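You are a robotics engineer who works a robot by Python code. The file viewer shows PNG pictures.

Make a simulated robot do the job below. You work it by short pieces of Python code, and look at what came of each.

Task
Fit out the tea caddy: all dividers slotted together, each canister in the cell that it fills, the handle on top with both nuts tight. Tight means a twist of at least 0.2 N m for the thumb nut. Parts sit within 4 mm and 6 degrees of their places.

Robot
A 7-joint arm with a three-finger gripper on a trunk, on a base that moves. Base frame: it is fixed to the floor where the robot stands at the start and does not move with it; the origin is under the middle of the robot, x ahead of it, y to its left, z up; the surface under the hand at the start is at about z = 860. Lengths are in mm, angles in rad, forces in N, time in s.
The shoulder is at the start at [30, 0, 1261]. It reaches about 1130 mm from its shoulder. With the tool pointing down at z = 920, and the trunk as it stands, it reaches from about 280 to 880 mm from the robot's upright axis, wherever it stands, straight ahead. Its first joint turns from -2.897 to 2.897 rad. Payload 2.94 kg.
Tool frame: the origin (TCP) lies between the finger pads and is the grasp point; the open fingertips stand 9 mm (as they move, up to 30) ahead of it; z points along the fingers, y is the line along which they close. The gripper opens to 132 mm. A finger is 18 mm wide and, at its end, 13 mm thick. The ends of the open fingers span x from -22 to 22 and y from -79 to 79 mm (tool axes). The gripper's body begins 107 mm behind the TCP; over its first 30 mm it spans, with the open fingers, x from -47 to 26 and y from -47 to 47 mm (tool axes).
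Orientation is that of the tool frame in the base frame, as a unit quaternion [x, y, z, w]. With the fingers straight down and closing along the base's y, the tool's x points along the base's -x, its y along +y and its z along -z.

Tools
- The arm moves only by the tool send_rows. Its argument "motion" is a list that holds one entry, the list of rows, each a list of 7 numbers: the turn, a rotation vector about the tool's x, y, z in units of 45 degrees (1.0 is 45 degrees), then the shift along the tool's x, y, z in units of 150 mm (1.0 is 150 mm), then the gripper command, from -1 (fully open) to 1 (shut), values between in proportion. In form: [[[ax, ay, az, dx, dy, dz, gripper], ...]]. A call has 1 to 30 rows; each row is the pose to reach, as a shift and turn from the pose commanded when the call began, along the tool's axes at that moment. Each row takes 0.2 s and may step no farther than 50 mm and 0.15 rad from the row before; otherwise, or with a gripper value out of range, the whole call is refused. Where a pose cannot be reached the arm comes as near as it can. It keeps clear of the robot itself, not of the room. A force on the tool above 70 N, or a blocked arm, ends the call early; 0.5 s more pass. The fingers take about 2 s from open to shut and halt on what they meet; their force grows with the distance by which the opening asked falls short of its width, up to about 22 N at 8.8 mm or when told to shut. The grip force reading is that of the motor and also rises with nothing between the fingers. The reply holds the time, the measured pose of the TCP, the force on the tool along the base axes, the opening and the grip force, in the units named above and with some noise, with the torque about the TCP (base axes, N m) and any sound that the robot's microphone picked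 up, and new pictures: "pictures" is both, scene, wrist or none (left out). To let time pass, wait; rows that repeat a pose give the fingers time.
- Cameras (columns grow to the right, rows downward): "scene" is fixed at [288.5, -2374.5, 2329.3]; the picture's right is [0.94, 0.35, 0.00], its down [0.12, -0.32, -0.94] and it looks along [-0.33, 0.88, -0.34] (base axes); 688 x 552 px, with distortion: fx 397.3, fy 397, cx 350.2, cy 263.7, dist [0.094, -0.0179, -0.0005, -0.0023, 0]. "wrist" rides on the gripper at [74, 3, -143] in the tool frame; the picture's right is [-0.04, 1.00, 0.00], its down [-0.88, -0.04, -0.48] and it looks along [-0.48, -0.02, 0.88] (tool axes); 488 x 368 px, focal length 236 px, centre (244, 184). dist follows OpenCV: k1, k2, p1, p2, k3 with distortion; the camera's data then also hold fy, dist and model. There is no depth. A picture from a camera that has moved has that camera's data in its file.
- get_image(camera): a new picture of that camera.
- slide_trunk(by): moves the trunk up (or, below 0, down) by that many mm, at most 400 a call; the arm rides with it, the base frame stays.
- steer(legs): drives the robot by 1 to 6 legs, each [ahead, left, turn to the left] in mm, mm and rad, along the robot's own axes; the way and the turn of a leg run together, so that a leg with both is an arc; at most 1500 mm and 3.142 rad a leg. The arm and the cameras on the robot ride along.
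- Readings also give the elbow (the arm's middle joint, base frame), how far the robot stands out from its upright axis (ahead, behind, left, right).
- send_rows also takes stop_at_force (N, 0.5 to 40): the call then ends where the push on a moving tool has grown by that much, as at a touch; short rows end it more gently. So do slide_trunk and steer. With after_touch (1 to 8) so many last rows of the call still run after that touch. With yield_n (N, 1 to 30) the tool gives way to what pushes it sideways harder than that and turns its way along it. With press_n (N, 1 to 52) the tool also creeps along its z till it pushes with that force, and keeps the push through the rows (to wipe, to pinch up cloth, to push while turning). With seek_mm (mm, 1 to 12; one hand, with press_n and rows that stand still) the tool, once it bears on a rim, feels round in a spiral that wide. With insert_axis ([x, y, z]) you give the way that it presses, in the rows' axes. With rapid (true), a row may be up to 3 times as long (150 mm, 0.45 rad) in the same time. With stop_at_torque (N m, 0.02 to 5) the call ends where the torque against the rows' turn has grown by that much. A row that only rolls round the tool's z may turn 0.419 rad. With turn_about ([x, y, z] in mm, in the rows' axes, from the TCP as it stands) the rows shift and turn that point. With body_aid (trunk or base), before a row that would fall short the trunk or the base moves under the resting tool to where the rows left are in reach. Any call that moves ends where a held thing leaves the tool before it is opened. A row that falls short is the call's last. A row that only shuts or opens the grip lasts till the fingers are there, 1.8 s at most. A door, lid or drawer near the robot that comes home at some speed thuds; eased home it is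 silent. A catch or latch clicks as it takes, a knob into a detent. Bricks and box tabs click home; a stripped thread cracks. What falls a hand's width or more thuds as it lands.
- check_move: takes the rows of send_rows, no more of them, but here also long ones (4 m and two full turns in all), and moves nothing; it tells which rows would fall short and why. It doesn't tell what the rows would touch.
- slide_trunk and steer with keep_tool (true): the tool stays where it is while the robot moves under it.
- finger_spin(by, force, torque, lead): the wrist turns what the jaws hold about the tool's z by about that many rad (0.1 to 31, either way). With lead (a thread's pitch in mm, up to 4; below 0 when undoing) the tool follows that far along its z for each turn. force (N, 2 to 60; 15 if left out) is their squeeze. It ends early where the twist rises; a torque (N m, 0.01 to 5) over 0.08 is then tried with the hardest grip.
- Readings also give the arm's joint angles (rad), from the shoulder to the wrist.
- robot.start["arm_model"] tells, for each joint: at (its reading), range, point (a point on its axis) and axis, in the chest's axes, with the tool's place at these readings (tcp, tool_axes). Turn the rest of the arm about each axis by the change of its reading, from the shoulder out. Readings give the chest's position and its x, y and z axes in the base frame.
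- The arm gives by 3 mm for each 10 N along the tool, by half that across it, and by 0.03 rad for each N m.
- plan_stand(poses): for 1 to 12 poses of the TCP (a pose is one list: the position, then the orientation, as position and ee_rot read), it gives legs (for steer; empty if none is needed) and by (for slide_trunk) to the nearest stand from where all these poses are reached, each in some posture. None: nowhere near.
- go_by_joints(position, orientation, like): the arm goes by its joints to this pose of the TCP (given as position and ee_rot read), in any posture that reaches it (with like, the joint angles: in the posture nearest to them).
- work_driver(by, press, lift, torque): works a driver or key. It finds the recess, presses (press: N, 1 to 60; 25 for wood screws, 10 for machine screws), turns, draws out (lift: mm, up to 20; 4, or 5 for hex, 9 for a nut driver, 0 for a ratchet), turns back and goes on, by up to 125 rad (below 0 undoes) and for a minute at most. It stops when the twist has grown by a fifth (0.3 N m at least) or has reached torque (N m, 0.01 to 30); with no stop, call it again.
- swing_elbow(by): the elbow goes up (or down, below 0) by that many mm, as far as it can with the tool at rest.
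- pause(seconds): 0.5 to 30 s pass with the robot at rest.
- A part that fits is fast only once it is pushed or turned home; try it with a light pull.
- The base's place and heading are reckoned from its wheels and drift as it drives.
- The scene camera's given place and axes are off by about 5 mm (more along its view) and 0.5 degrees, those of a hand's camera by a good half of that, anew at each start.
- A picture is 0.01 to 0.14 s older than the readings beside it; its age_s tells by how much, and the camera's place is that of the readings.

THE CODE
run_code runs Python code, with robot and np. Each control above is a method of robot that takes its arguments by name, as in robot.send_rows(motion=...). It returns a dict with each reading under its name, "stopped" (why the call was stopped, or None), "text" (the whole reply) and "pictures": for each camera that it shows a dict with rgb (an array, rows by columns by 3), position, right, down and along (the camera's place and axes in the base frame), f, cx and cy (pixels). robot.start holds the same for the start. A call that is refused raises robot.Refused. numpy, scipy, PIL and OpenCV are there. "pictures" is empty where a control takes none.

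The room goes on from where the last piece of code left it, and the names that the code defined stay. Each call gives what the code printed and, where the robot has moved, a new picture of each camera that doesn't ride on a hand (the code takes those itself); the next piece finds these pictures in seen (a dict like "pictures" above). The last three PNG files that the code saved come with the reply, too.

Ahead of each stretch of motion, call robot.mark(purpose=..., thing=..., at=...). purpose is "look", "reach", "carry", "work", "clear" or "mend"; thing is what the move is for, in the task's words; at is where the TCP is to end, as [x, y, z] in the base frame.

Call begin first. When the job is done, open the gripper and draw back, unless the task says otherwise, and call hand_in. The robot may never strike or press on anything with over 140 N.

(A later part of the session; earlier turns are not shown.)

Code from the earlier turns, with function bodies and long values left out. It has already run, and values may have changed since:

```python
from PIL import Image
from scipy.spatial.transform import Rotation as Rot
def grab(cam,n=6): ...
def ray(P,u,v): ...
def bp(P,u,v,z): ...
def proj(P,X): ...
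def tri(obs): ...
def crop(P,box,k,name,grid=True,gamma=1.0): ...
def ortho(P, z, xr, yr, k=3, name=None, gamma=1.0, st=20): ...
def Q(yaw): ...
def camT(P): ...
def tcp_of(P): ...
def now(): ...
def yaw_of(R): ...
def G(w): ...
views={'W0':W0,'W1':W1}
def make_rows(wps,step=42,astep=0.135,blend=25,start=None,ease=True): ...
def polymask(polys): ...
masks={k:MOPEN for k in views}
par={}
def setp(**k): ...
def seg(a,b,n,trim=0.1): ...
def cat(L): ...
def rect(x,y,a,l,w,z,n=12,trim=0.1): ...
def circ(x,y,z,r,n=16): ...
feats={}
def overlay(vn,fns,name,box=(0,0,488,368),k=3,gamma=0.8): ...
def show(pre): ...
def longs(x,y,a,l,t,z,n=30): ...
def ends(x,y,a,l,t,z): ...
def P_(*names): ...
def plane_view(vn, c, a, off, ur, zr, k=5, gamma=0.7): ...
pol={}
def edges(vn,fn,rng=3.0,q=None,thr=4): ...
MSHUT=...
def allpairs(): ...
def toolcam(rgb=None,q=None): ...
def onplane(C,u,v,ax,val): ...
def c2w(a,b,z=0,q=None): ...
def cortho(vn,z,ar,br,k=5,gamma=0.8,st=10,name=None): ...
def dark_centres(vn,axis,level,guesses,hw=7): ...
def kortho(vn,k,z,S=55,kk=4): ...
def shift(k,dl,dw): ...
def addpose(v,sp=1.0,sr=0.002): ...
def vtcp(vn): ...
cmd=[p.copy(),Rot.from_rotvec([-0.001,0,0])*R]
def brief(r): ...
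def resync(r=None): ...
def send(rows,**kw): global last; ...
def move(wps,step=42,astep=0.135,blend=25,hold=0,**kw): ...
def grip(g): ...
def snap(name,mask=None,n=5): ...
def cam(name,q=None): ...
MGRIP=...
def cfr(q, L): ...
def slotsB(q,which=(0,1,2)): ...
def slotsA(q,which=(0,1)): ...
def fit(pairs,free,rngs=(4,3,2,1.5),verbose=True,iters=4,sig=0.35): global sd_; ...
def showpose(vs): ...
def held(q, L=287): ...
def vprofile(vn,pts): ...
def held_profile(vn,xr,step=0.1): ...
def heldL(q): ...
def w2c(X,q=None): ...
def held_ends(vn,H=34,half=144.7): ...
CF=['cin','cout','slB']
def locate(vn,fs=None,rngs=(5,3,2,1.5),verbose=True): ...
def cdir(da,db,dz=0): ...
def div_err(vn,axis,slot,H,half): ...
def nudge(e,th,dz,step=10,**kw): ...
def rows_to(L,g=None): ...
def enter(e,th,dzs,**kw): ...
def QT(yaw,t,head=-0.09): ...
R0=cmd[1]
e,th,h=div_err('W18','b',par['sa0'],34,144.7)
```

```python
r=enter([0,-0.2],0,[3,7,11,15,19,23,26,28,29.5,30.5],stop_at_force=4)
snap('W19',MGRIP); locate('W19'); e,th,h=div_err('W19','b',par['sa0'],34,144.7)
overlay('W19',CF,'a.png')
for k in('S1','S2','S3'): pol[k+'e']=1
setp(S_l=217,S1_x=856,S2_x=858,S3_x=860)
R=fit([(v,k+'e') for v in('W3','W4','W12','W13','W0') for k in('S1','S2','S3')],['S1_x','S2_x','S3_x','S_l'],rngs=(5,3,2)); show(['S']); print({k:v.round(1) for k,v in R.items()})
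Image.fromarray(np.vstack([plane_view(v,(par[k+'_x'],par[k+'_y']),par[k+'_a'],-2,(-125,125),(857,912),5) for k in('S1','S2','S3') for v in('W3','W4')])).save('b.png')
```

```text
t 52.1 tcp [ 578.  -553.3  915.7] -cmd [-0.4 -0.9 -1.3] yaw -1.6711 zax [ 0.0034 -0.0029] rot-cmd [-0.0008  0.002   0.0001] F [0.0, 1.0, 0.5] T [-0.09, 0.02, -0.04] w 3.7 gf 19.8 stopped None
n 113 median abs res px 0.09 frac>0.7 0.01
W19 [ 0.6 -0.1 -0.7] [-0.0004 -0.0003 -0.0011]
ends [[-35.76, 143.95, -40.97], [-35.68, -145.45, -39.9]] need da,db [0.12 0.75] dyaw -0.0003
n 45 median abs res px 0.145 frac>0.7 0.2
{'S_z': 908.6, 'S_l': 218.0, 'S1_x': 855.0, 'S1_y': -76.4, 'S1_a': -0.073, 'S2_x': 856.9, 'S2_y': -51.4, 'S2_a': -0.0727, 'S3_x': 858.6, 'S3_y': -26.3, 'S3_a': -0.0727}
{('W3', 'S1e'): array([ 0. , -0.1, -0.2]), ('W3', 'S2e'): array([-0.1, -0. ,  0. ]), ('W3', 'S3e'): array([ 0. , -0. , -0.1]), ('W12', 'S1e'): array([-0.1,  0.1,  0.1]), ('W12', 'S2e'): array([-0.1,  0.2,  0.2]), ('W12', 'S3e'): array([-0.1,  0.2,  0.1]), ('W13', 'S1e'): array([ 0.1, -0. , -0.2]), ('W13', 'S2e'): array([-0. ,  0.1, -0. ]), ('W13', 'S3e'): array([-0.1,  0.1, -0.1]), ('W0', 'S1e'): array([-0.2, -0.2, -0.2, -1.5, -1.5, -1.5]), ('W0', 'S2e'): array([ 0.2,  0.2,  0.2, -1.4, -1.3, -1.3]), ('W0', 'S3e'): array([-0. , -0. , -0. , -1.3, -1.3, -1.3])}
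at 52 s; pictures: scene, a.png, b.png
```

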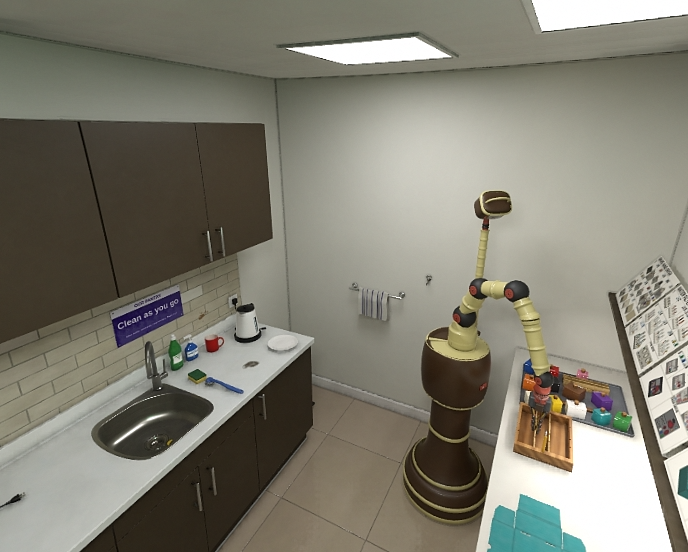

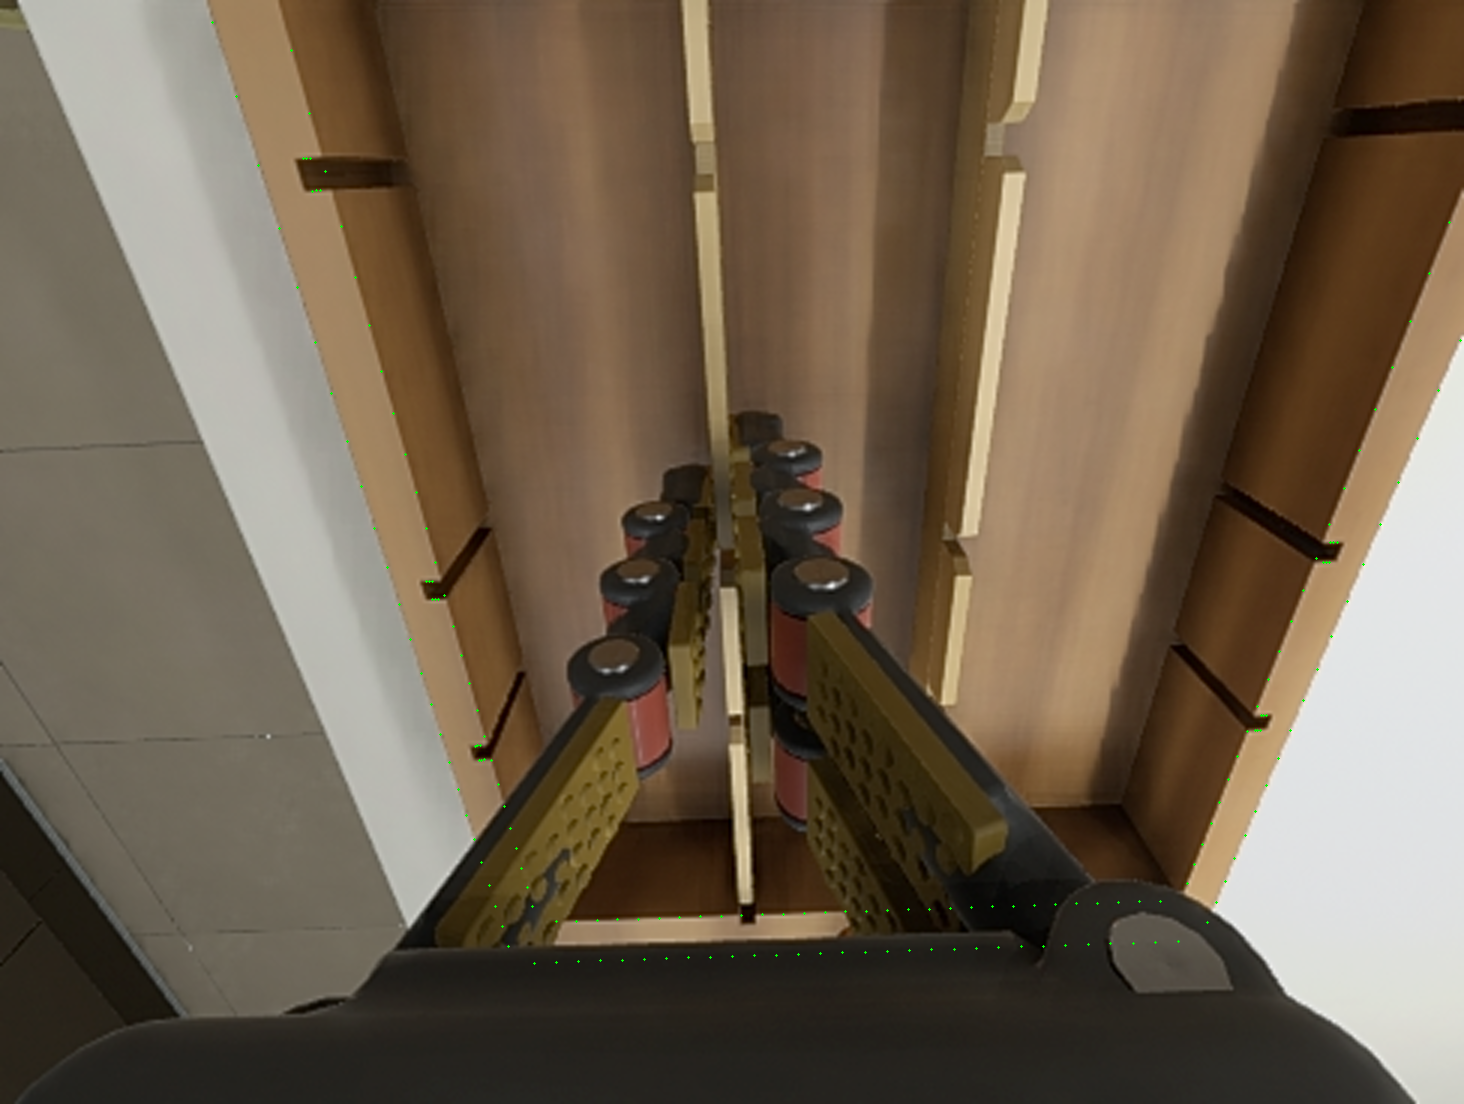

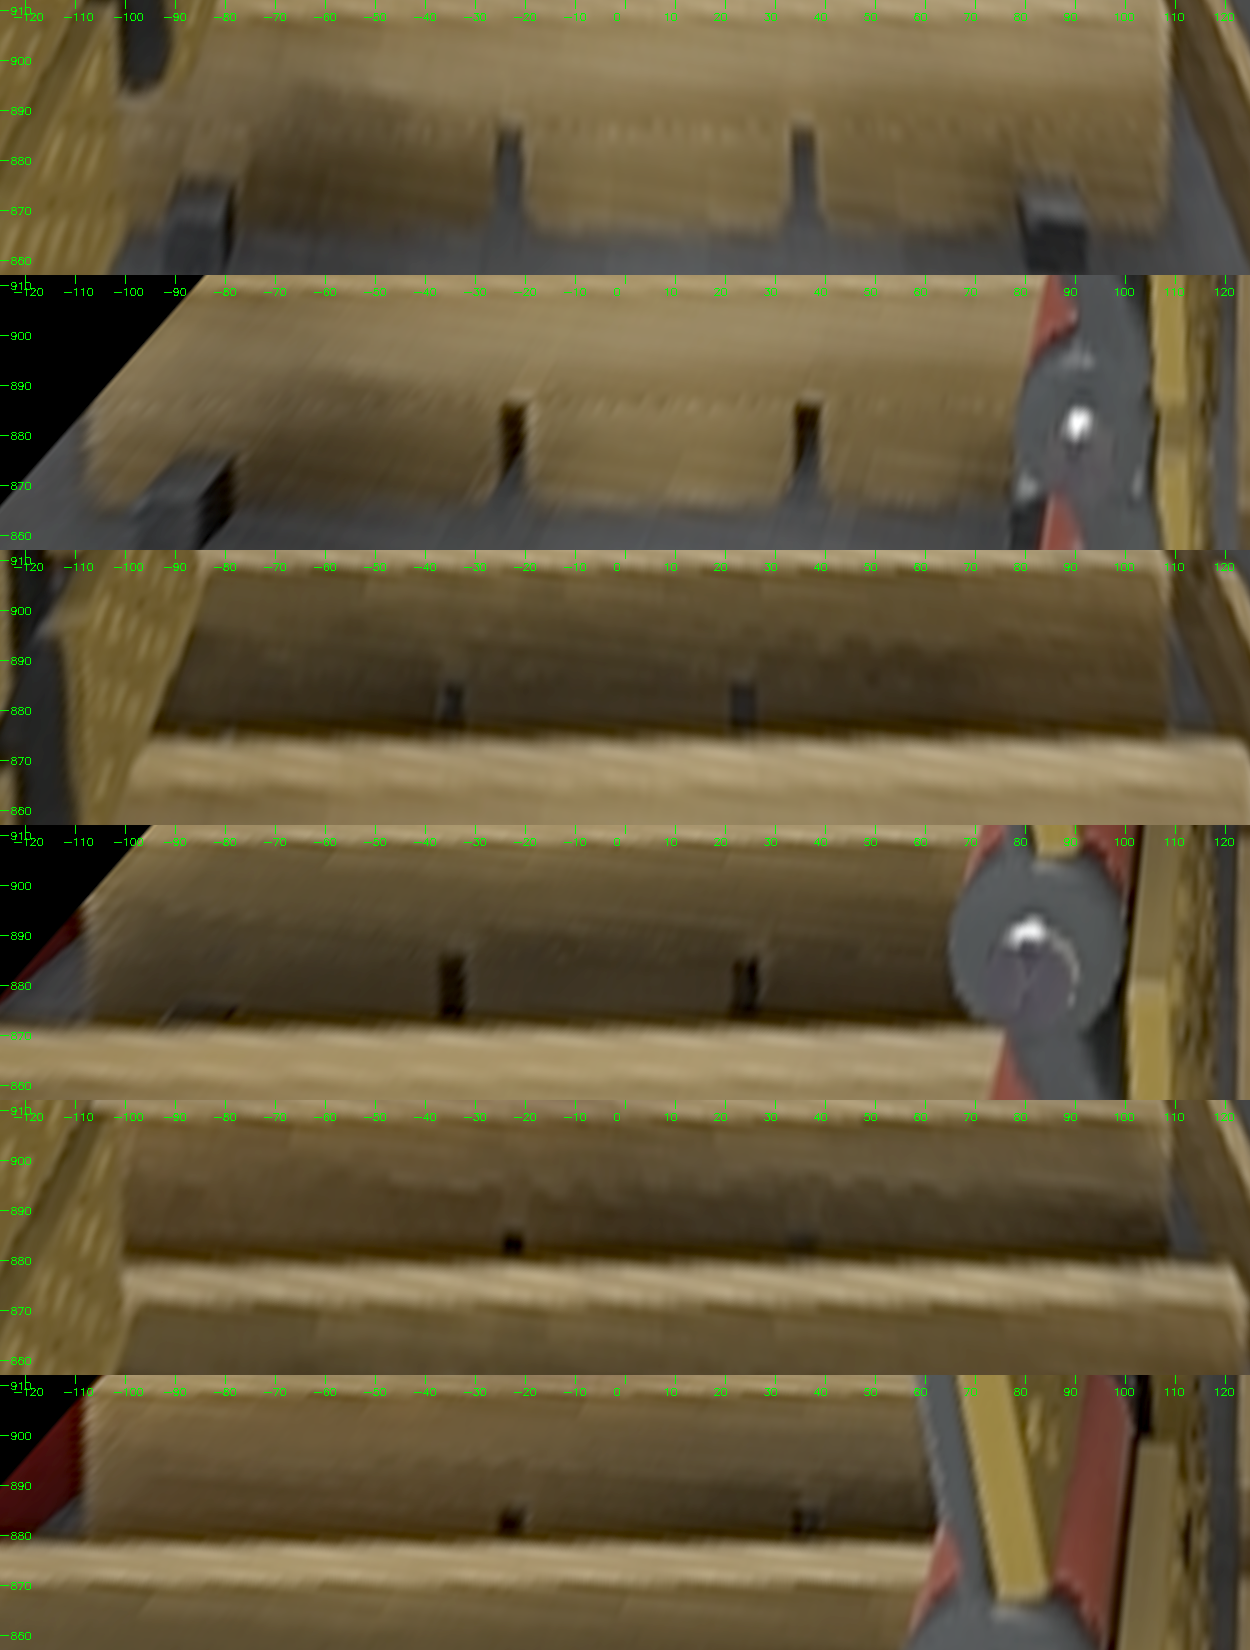

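```python
robot.mark(purpose='clear',thing='long divider',at=[578,-553,990])
grip(G(15))
def spos(k,u,z): return np.array([par[k+'_x']+u*np.cos(par[k+'_a']),par[k+'_y']+u*np.sin(par[k+'_a']),z])
ys=par['S1_a']
robot.mark(purpose='reach',thing='short divider',at=spos('S1',6.5,922).round(0).tolist())
r=move([(cmd[0]+[0,0,75],cmd[1]),([700,-480,1000],-1.3),([800,-160,998],-0.2),(spos('S1',6.5,972),ys),(spos('S1',6.5,950),ys)],step=42,blend=25)
snap('W20',MSHUT); overlay('W20',['S1','S2','S3','S1e','S2e','S3e','purple','purpleK','brown','pink','pinkK','n2'],'a.png')
```

```text
t 53.0 tcp [ 577.6 -552.9  915.7] -cmd [-0.8 -0.6 -1.3] yaw -1.6741 zax [ 0.0022 -0.0023] rot-cmd [-0.0002  0.0032 -0.003 ] F [0.0, -0.9, -0.6] T [-0.03, 0.01, -0.02] w 14.6 gf 0.1 stopped None
    ['mean force: [-0.03, 0.06, 0.41]']
t 56.8 tcp [862.  -80.2 951.1] -cmd [ 0.6 -3.3  1.1] yaw -0.0755 zax [-0.0009  0.0005] rot-cmd [ 0.0005  0.0009 -0.0025] F [0.5, -0.5, -0.3] T [0.05, 0.0, -0.01] w 14.6 gf 0.1 stopped None
at 57 s; pictures: scene, a.png
```

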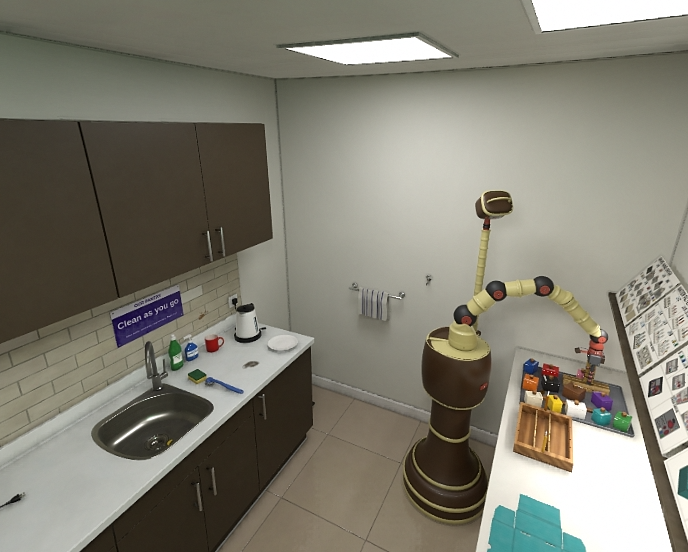

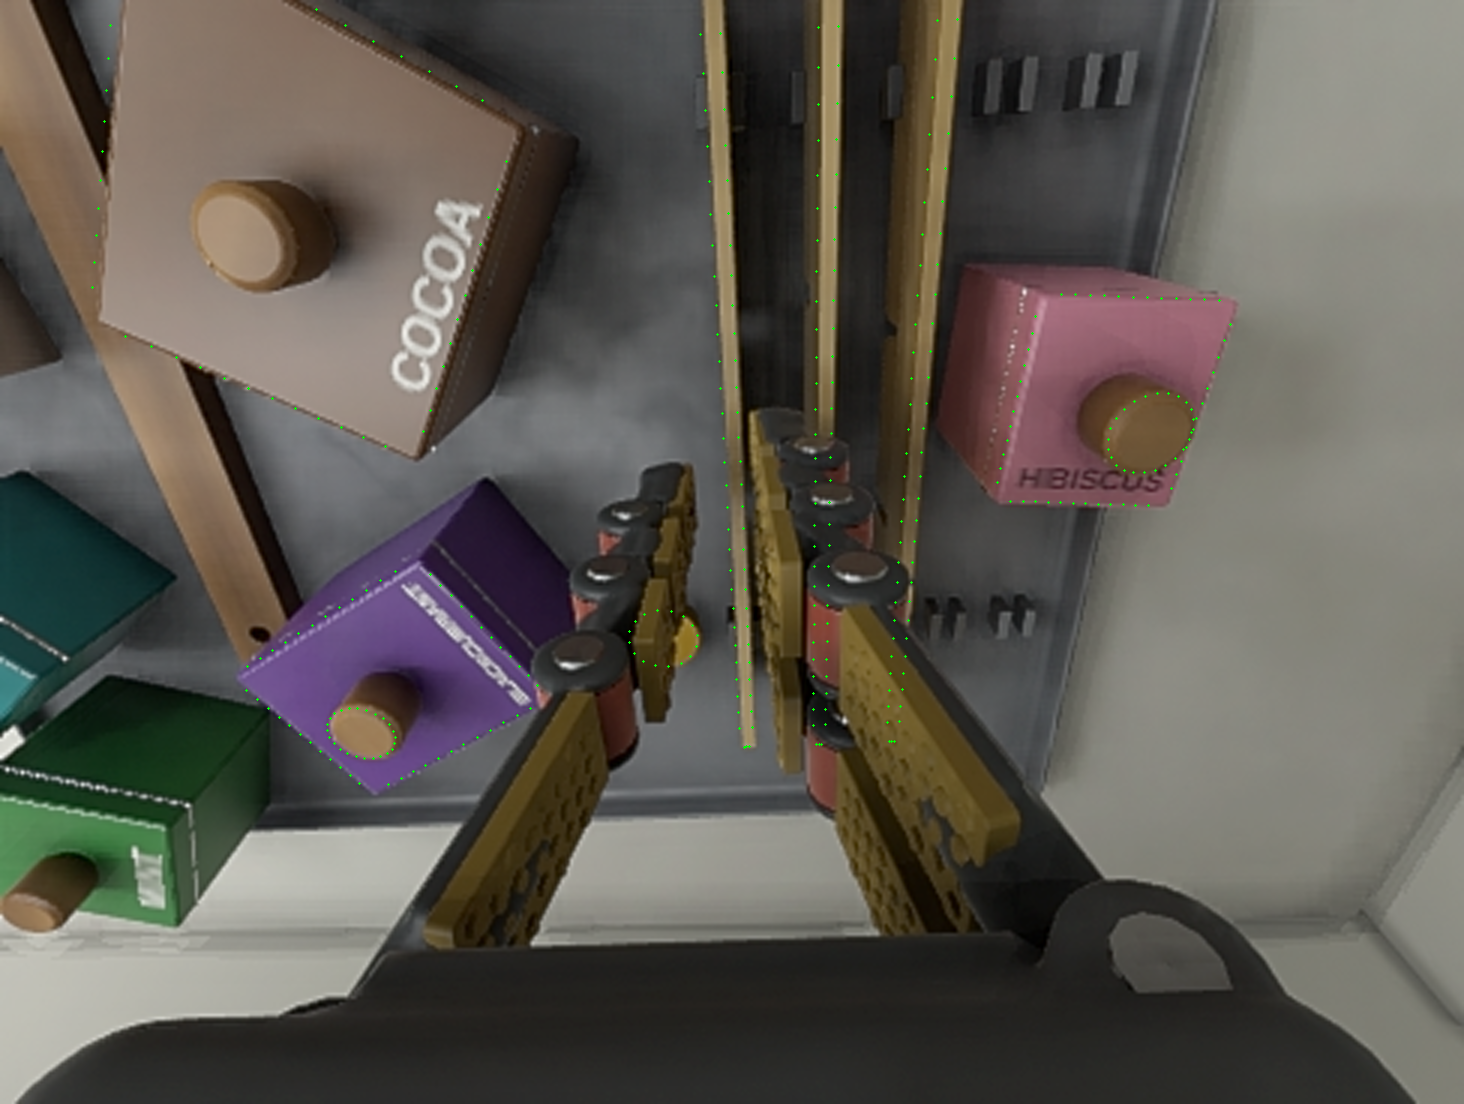

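```python
def toward(vn,target,yaw=None):
    """commanded pose that should bring the seen TCP to target"""
    p,Rt=vtcp(vn); d=np.array(target)-p
    R=cmd[1] if yaw is None else Rot.from_euler('z',(yaw-yaw_of(Rt)+np.pi)%(2*np.pi)-np.pi)*cmd[1]
    print('seen',p.round(1),'need',d.round(1)); return cmd[0]+d,R
def sline(vn,k):
    p,Rt=vtcp(vn); A=Rt.inv().apply(np.array([spos(k,s*par['S_l']/2,par['S_z']) for s in(-1,1)])-p); return A
setp(S_l=217.8)
f20=['S1','S2','S3','S1e','purple','purpleK','brown','brownK','pink','pinkK']
fit([('W20',f) for f in f20],addpose('W20',1.5,0.001),rngs=(4,3,2,1.5)); showpose(['W20']); print(sline('W20','S1'))
tg=spos('S1',6.3,par['S_z']+14)+[0,-0.4,0]
P,R=toward('W20',tg)
r=move([([P[0],P[1],cmd[0][2]-6],R),(P,R)],step=12,blend=5)
snap('W21',MSHUT); fit([('W21',f) for f in f20],addpose('W21',1.5,0.001),rngs=(4,3,2,1.5)); print(sline('W21','S1'))
r=grip(1)
snap('W22',MGRIP); fit([('W22',f) for f in f20 if f[:2]!='S1'],addpose('W22',1.5,0.001),rngs=(4,3,2,1.5)); print(sline('W22','S1'))
overlay('W22',f20,'a.png')
```

```text
n 228 median abs res px 0.209 frac>0.7 0.09
W20 [-0.1 -0.9  0.7] [0.0004 0.0028 0.0014]
[[ 115.61237191    3.27389381   42.57342949]
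 [-102.18592068    3.50654594   41.74299827]]
seen [861.6 -80.3 950.7] need [ -0.3   3.1 -28.1]
t 58.4 tcp [862.5 -74.9 922.9] -cmd [ 1.4 -1.1  1.1] yaw -0.0769 zax [ 0.0007 -0.001 ] rot-cmd [-0.001  -0.0007 -0.0038] F [-0.4, -0.1, 0.0] T [-0.02, -0.02, -0.03] w 14.6 gf 0.0 stopped None
n 194 median abs res px 0.306 frac>0.7 0.13
[[ 115.9729351    -1.91925144   13.82938397]
 [-101.82544686   -1.19283436   13.40851146]]
t 59.4 tcp [863.3 -76.  923. ] -cmd [ 2.1 -2.2  1.2] yaw -0.0759 zax [-0.0036 -0.0027] rot-cmd [-0.0027  0.0036 -0.0028] F [0.4, -0.3, -0.7] T [-0.05, 0.01, -0.02] w 3.9 gf 19.6 stopped None
    ['mean force: [-0.37, -0.33, 0.29]']
n 160 median abs res px 0.29 frac>0.7 0.15
[[ 115.79990357   -1.32196806   14.9236133 ]
 [-101.99589465   -0.77641202   13.68561248]]
at 60 s; pictures: scene, a.png
```

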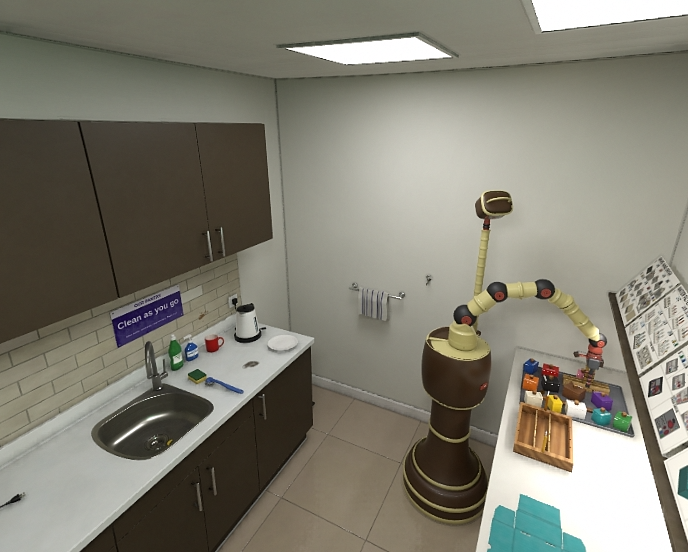

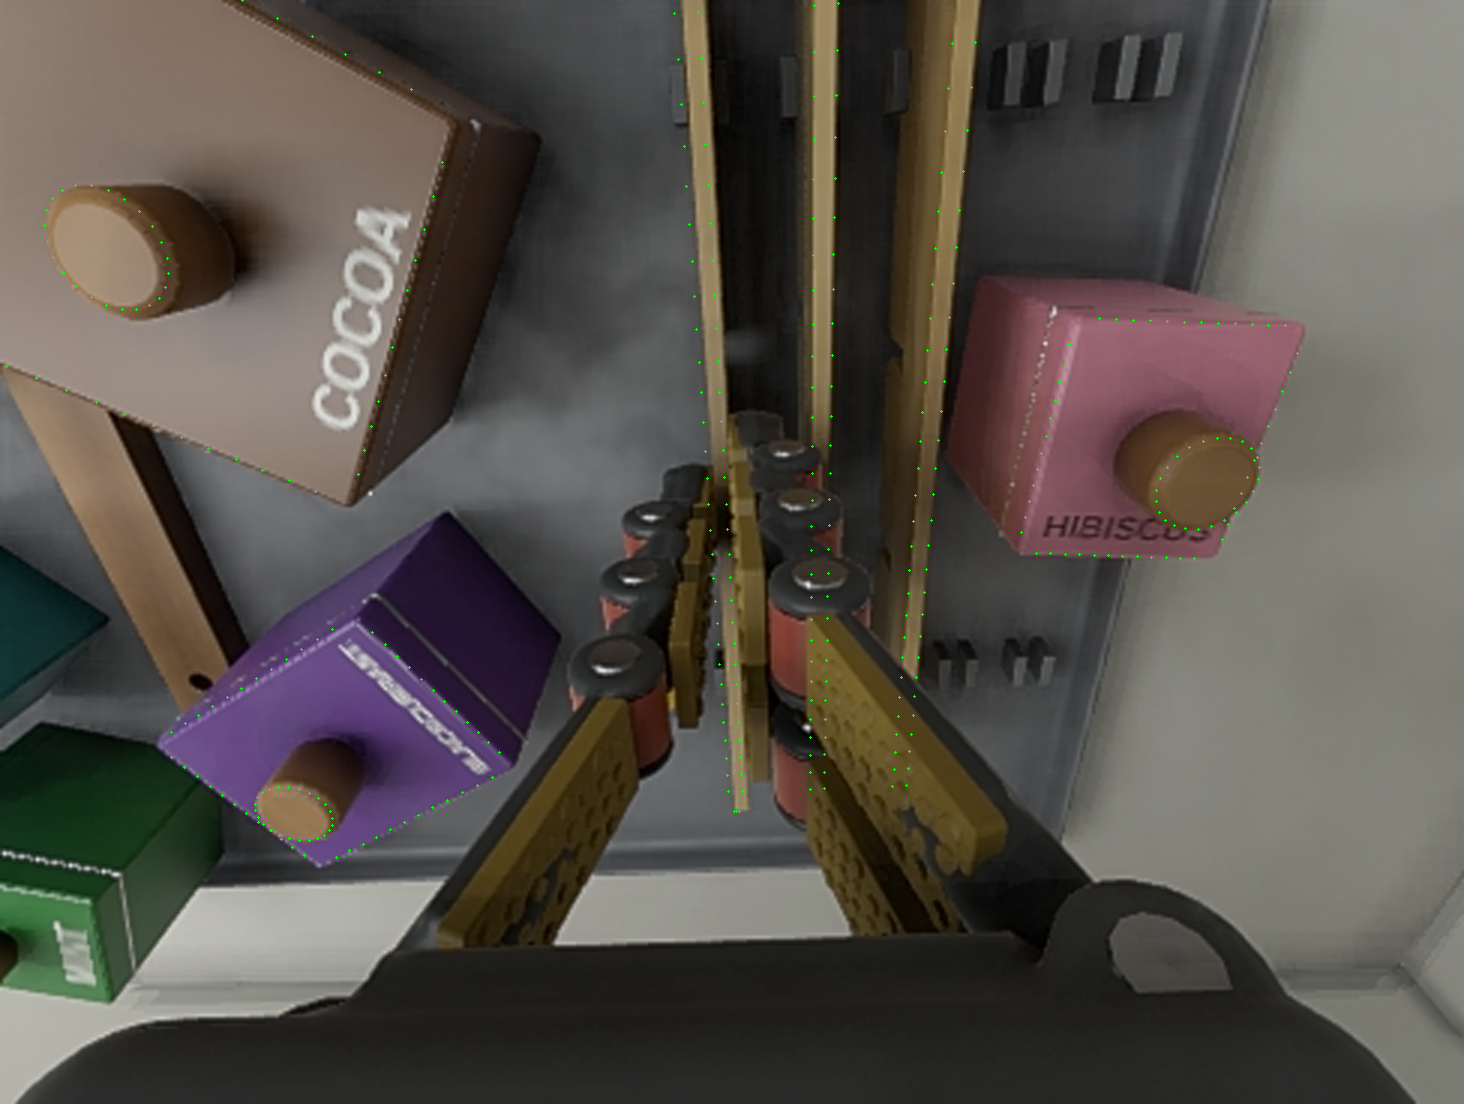

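```python
def inhand_short(vn,A):
    setp(g_x=A[:,0].mean(),g_z=A[:,2].mean(),gp_a=(A[0,2]-A[1,2])/(A[0,0]-A[1,0]),g_y=0.5,g_a=-0.001,g_L=217.8)
    par['g_z']-=par['g_x']*par['gp_a']
    m=np.zeros((368,488),np.uint8); m[134:228]=1; m[312:]=1; masks['T:'+vn]=m
    for f in('heldS','heldL'): fit([('T:'+vn,f)],['g_y','g_a'],rngs=(2,1.5)); show(['g_','gp'])
    print('far end',held_profile(vn,(-130,-85)),'model',par['g_x']-108.9)
feats['heldS']=lambda q: held(q,q['g_L']); pol['heldS']=pol['held']
A=(sline('W21','S1')+sline('W22','S1'))/2
inhand_short('W22',A)
yb=par['c_a']-np.pi
T=c2w(-par['g_x'],par['sb0'],par['c_z']+43.2+par['g_z']+7)
robot.mark(purpose='carry',thing='short divider',at=[round(T[0]),round(T[1]),930])
p0=cmd[0].copy()
r=move([(p0+[0,0,52],cmd[1]),([800,-90,1015],-0.25),([720,-330,1100],-1.7),([T[0]+12,T[1]+30,1095],-3.0),([T[0],T[1],1040],yb),(T,yb)],step=44,astep=0.147,blend=25)
print(r['joint angles'])
snap('W23',MGRIP); locate('W23',CF+['slA'],rngs=(7,5,3,2,1.5)); overlay('W23',CF+['slA'],'a.png')
```

```text
n 68 median abs res px 0.141 frac>0.7 0.0
{'g_x': 7.0, 'g_y': 0.4036, 'g_a': -0.0028, 'g_t': 4.2, 'g_z': 13.9, 'gp_a': 0.0038, 'g_L': 217.8}
n 34 median abs res px 0.164 frac>0.7 0.0
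{'g_x': 7.0, 'g_y': 0.508, 'g_a': -0.0032, 'g_t': 4.2, 'g_z': 13.9, 'gp_a': 0.0038, 'g_L': 217.8}
far end [(-127.7, -24), (-118.8, 9), (-116.3, 11), (-113.4, -10), (-101.2, 24)] model -101.91212570884548
t 61.4 tcp [ 788.5 -136.7 1033.2] -cmd [187.8 484.5  57.3] yaw -0.5428 zax [0.0013 0.0018] rot-cmd [-1.3000e-03 -2.8000e-03  2.6993e+00] F [0.5, 0.1, 0.8] T [-0.02, -0.01, 0.02] w 0.1 gf 19.1 stopped stopped in row 7: the held thing left the tool; the commanded pose is now the measured one
    ['stopped in row 7: the held thing left the tool; the commanded pose is now the measured one']
[-0.672, 0.412, 0.522, 1.457, 0.007, 0.742, 0.668]
n 43 median abs res px 0.06 frac>0.7 0.0
W23 [-2.   0.9 -1.6] [ 0.0003  0.0002 -0.0002]
at 61 s; pictures: scene, a.png
```

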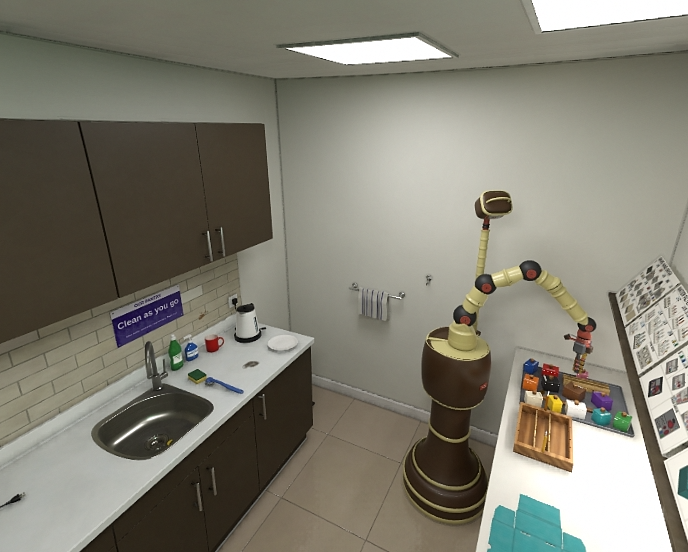

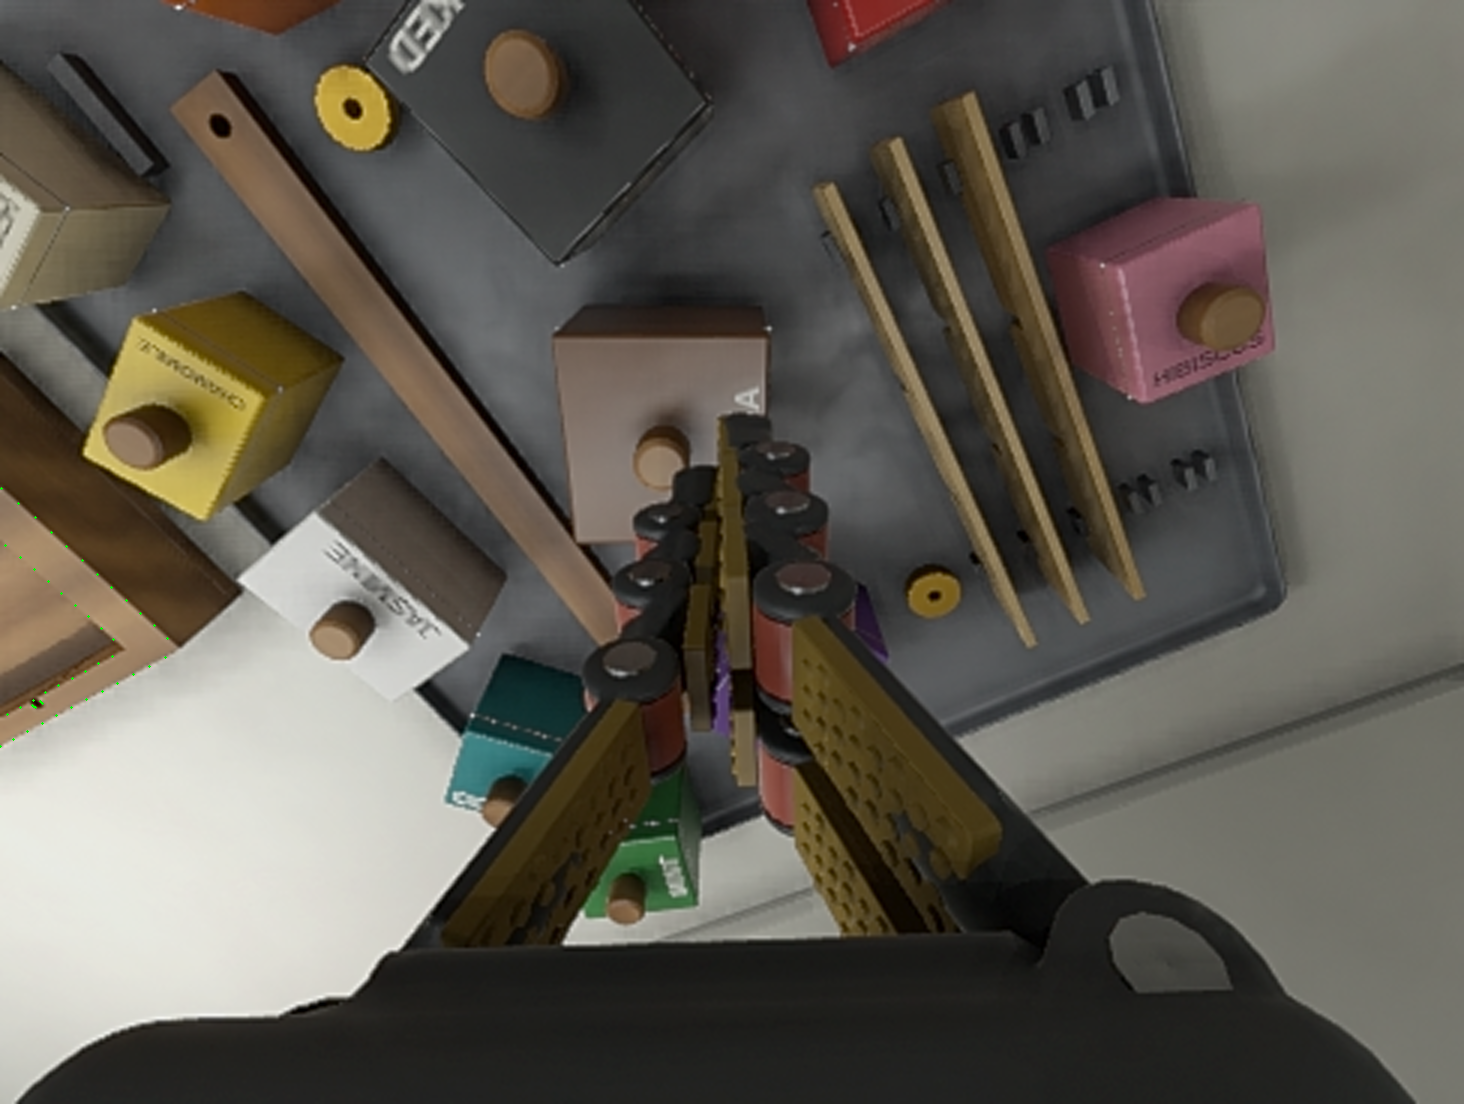

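```python
f23=['S2','S3','S2e','S3e','brown','black','blackK','pink','pinkK','yellow','yellowK','white','whiteK','n1','n1h','n2','n2h','handle','hholes','cin','cout']
fit([('W23',f) for f in f23],addpose('W23',1.0,0.001),rngs=(4,3,2,1.5)); showpose(['W23'])
old={k:par[k] for k in P_('S1_')}
fit([('W23','S1'),('W23','S1e')],['S1_x','S1_y','S1_a'],rngs=(3,2,1.5)); print(old); show(['S1'])
overlay('W23',f23+['S1','S1e'],'a.png',(230,0,440,230),6)
crop(views['W22'],(200,0,420,60),7,'b.png',gamma=0.6); crop(views['W20'],(200,0,420,60),7,'c.png',gamma=0.6)
```

```text
n 426 median abs res px 0.147 frac>0.7 0.06
W23 [-1.6  0.5 -1.4] [ 0.001   0.0008 -0.0008]
n 66 median abs res px 0.123 frac>0.7 0.0
{'S1_x': 854.9937336300072, 'S1_y': -76.4220062450961, 'S1_a': -0.07304604782137591}
{'S1_x': 856.6, 'S1_y': -76.2, 'S1_a': -0.0756}
at 61 s; pictures: a.png, b.png, c.png
```

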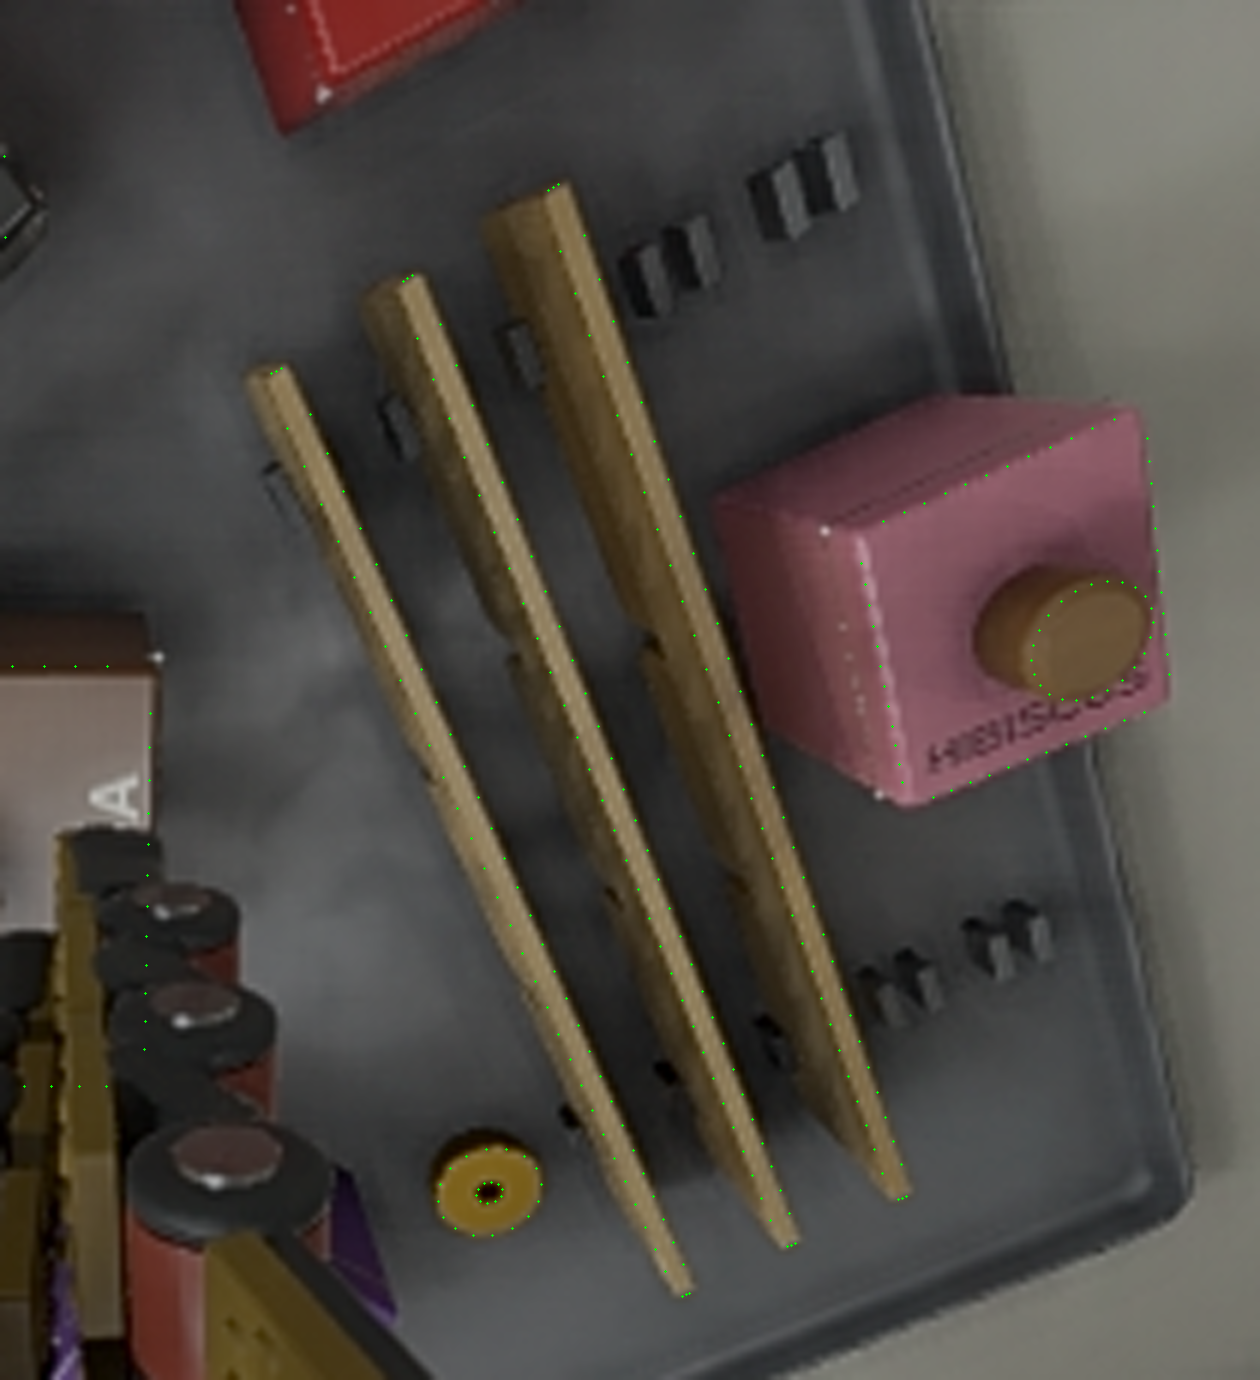

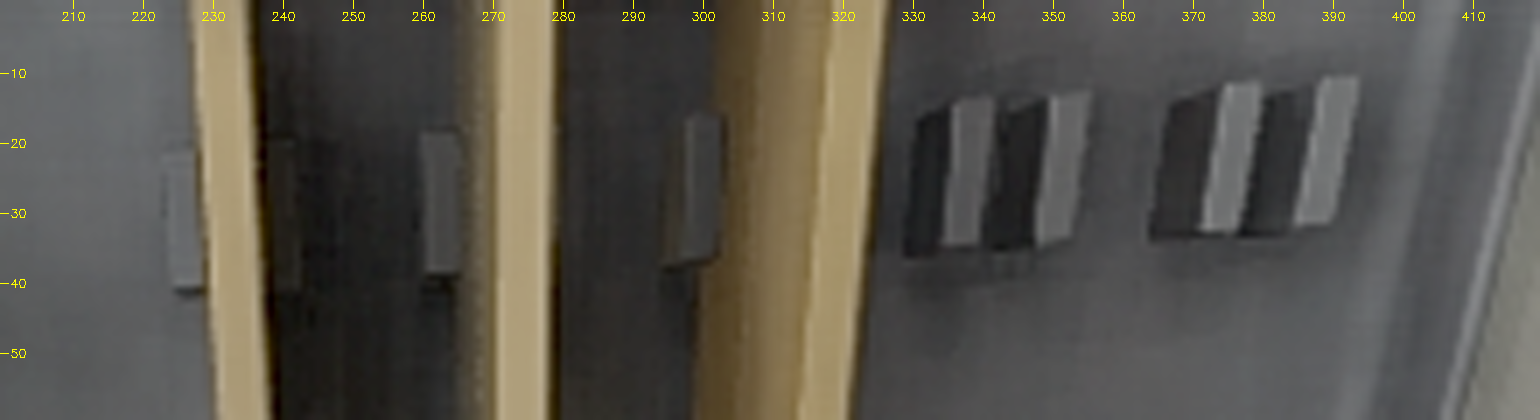

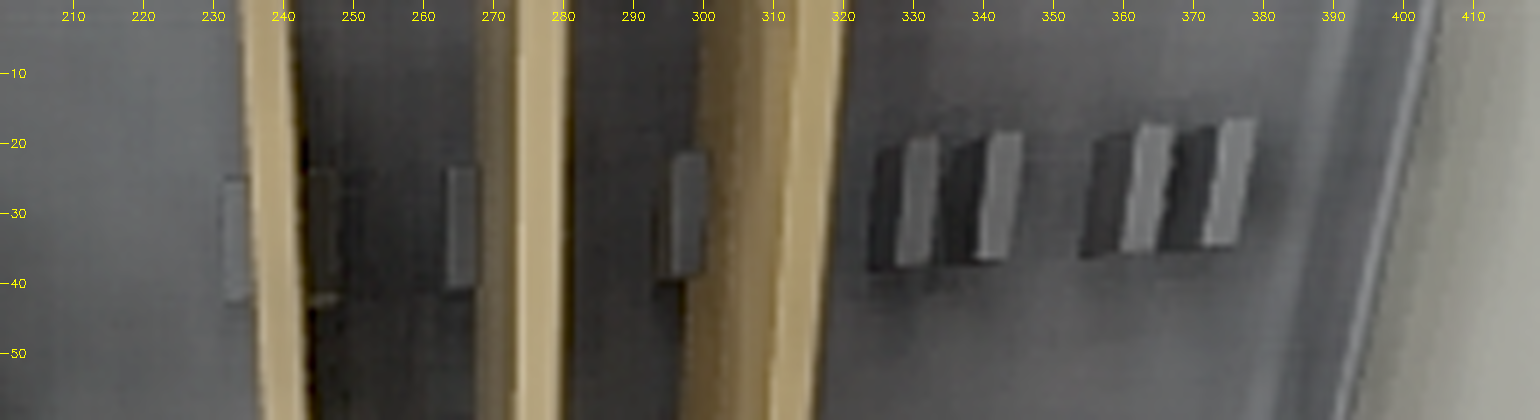

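```python
robot.mark(purpose='mend',thing='short divider',at=spos('S1',6.3,919).round(0).tolist())
setp(S1_x=856.2)
ys=par['S1_a']
r=move([(spos('S1',6.3,985)+[-25,-10,0],ys-0.05,G(15)),(spos('S1',6.3,965),ys,G(15)),(spos('S1',6.3,946),ys,G(15))],step=32,blend=15)
snap('W24',MSHUT); fit([('W24',f) for f in f20],addpose('W24',1.5,0.001),rngs=(4,3,2,1.5)); showpose(['W24']); print(sline('W24','S1'))
```

```text
t 63.2 tcp [861.4 -78.2 947.4] -cmd [-1.1 -1.5  1.4] yaw -0.0731 zax [-0.0005  0.0067] rot-cmd [0.0067 0.0004 0.0026] F [0.8, 0.0, -0.2] T [0.03, -0.02, 0.01] w 15.1 gf 0.1 stopped None
n 224 median abs res px 0.273 frac>0.7 0.11
W24 [-0.4  0.3 -0.6] [-0.0002  0.002   0.0004]
[[ 113.51402278    2.13819015   38.78816416]
 [-104.2841325     1.50178889   38.15685657]]
at 63 s; pictures: scene
```

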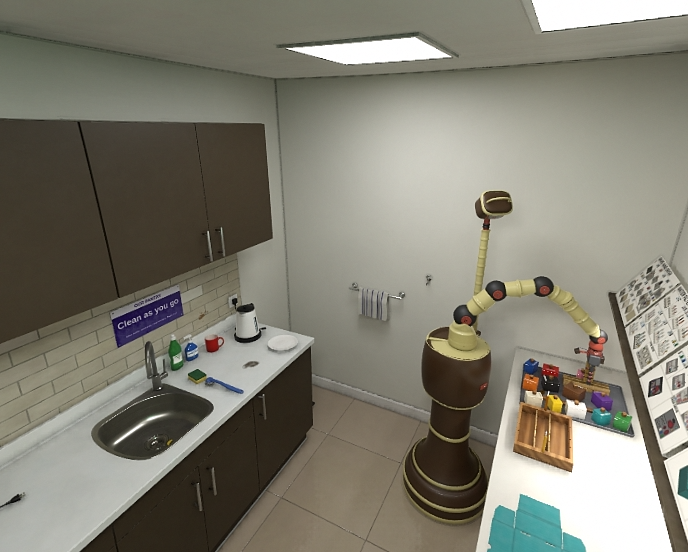

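```python
r=move([(cmd[0]+[1.2,0.4,-28.3],Rot.from_euler('z',-0.001)*cmd[1])],step=10)
snap('W25',MSHUT); fit([('W25',f) for f in f20],addpose('W25',1.5,0.001),rngs=(4,3,2,1.5)); showpose(['W25']); print(sline('W25','S1'))
def direct(vn,A):
    setp(g_x=A[:,0].mean(),g_z=A[:,2].mean(),gp_a=(A[0,2]-A[1,2])/(A[0,0]-A[1,0]),g_y=A[:,1].mean(),g_a=0,g_L=217.8)
    m=np.zeros((368,488),np.uint8); m[312:]=1; masks['T:'+vn]=m
    fit([('T:'+vn,'heldS')],['g_y','g_a'],rngs=(3,2,1.5)); show(['g_','gp'])
direct('W25',sline('W25','S1'))
overlay('W25',f20,'a.png')
```

```text
t 64.3 tcp [861.9 -77.5 917.8] -cmd [-1.8 -1.2  0.1] yaw -0.0746 zax [0.0009 0.0053] rot-cmd [ 0.0053 -0.0009  0.002 ] F [0.8, 0.1, -0.5] T [0.0, 0.02, 0.01] w 15.1 gf 0.0 stopped None
n 202 median abs res px 0.265 frac>0.7 0.15
W25 [ 0.5 -1.1 -0.5] [0.0019 0.0014 0.0003]
[[ 114.69810283    1.48561212    9.17099605]
 [-103.10156465    1.19371136    8.92677711]]
n 107 median abs res px 0.145 frac>0.7 0.02
{'g_x': 5.8, 'g_y': 1.2941, 'g_a': -0.0001, 'g_t': 4.2, 'g_z': 9.0, 'gp_a': 0.0011, 'g_L': 217.8}
at 64 s; pictures: scene, a.png
```

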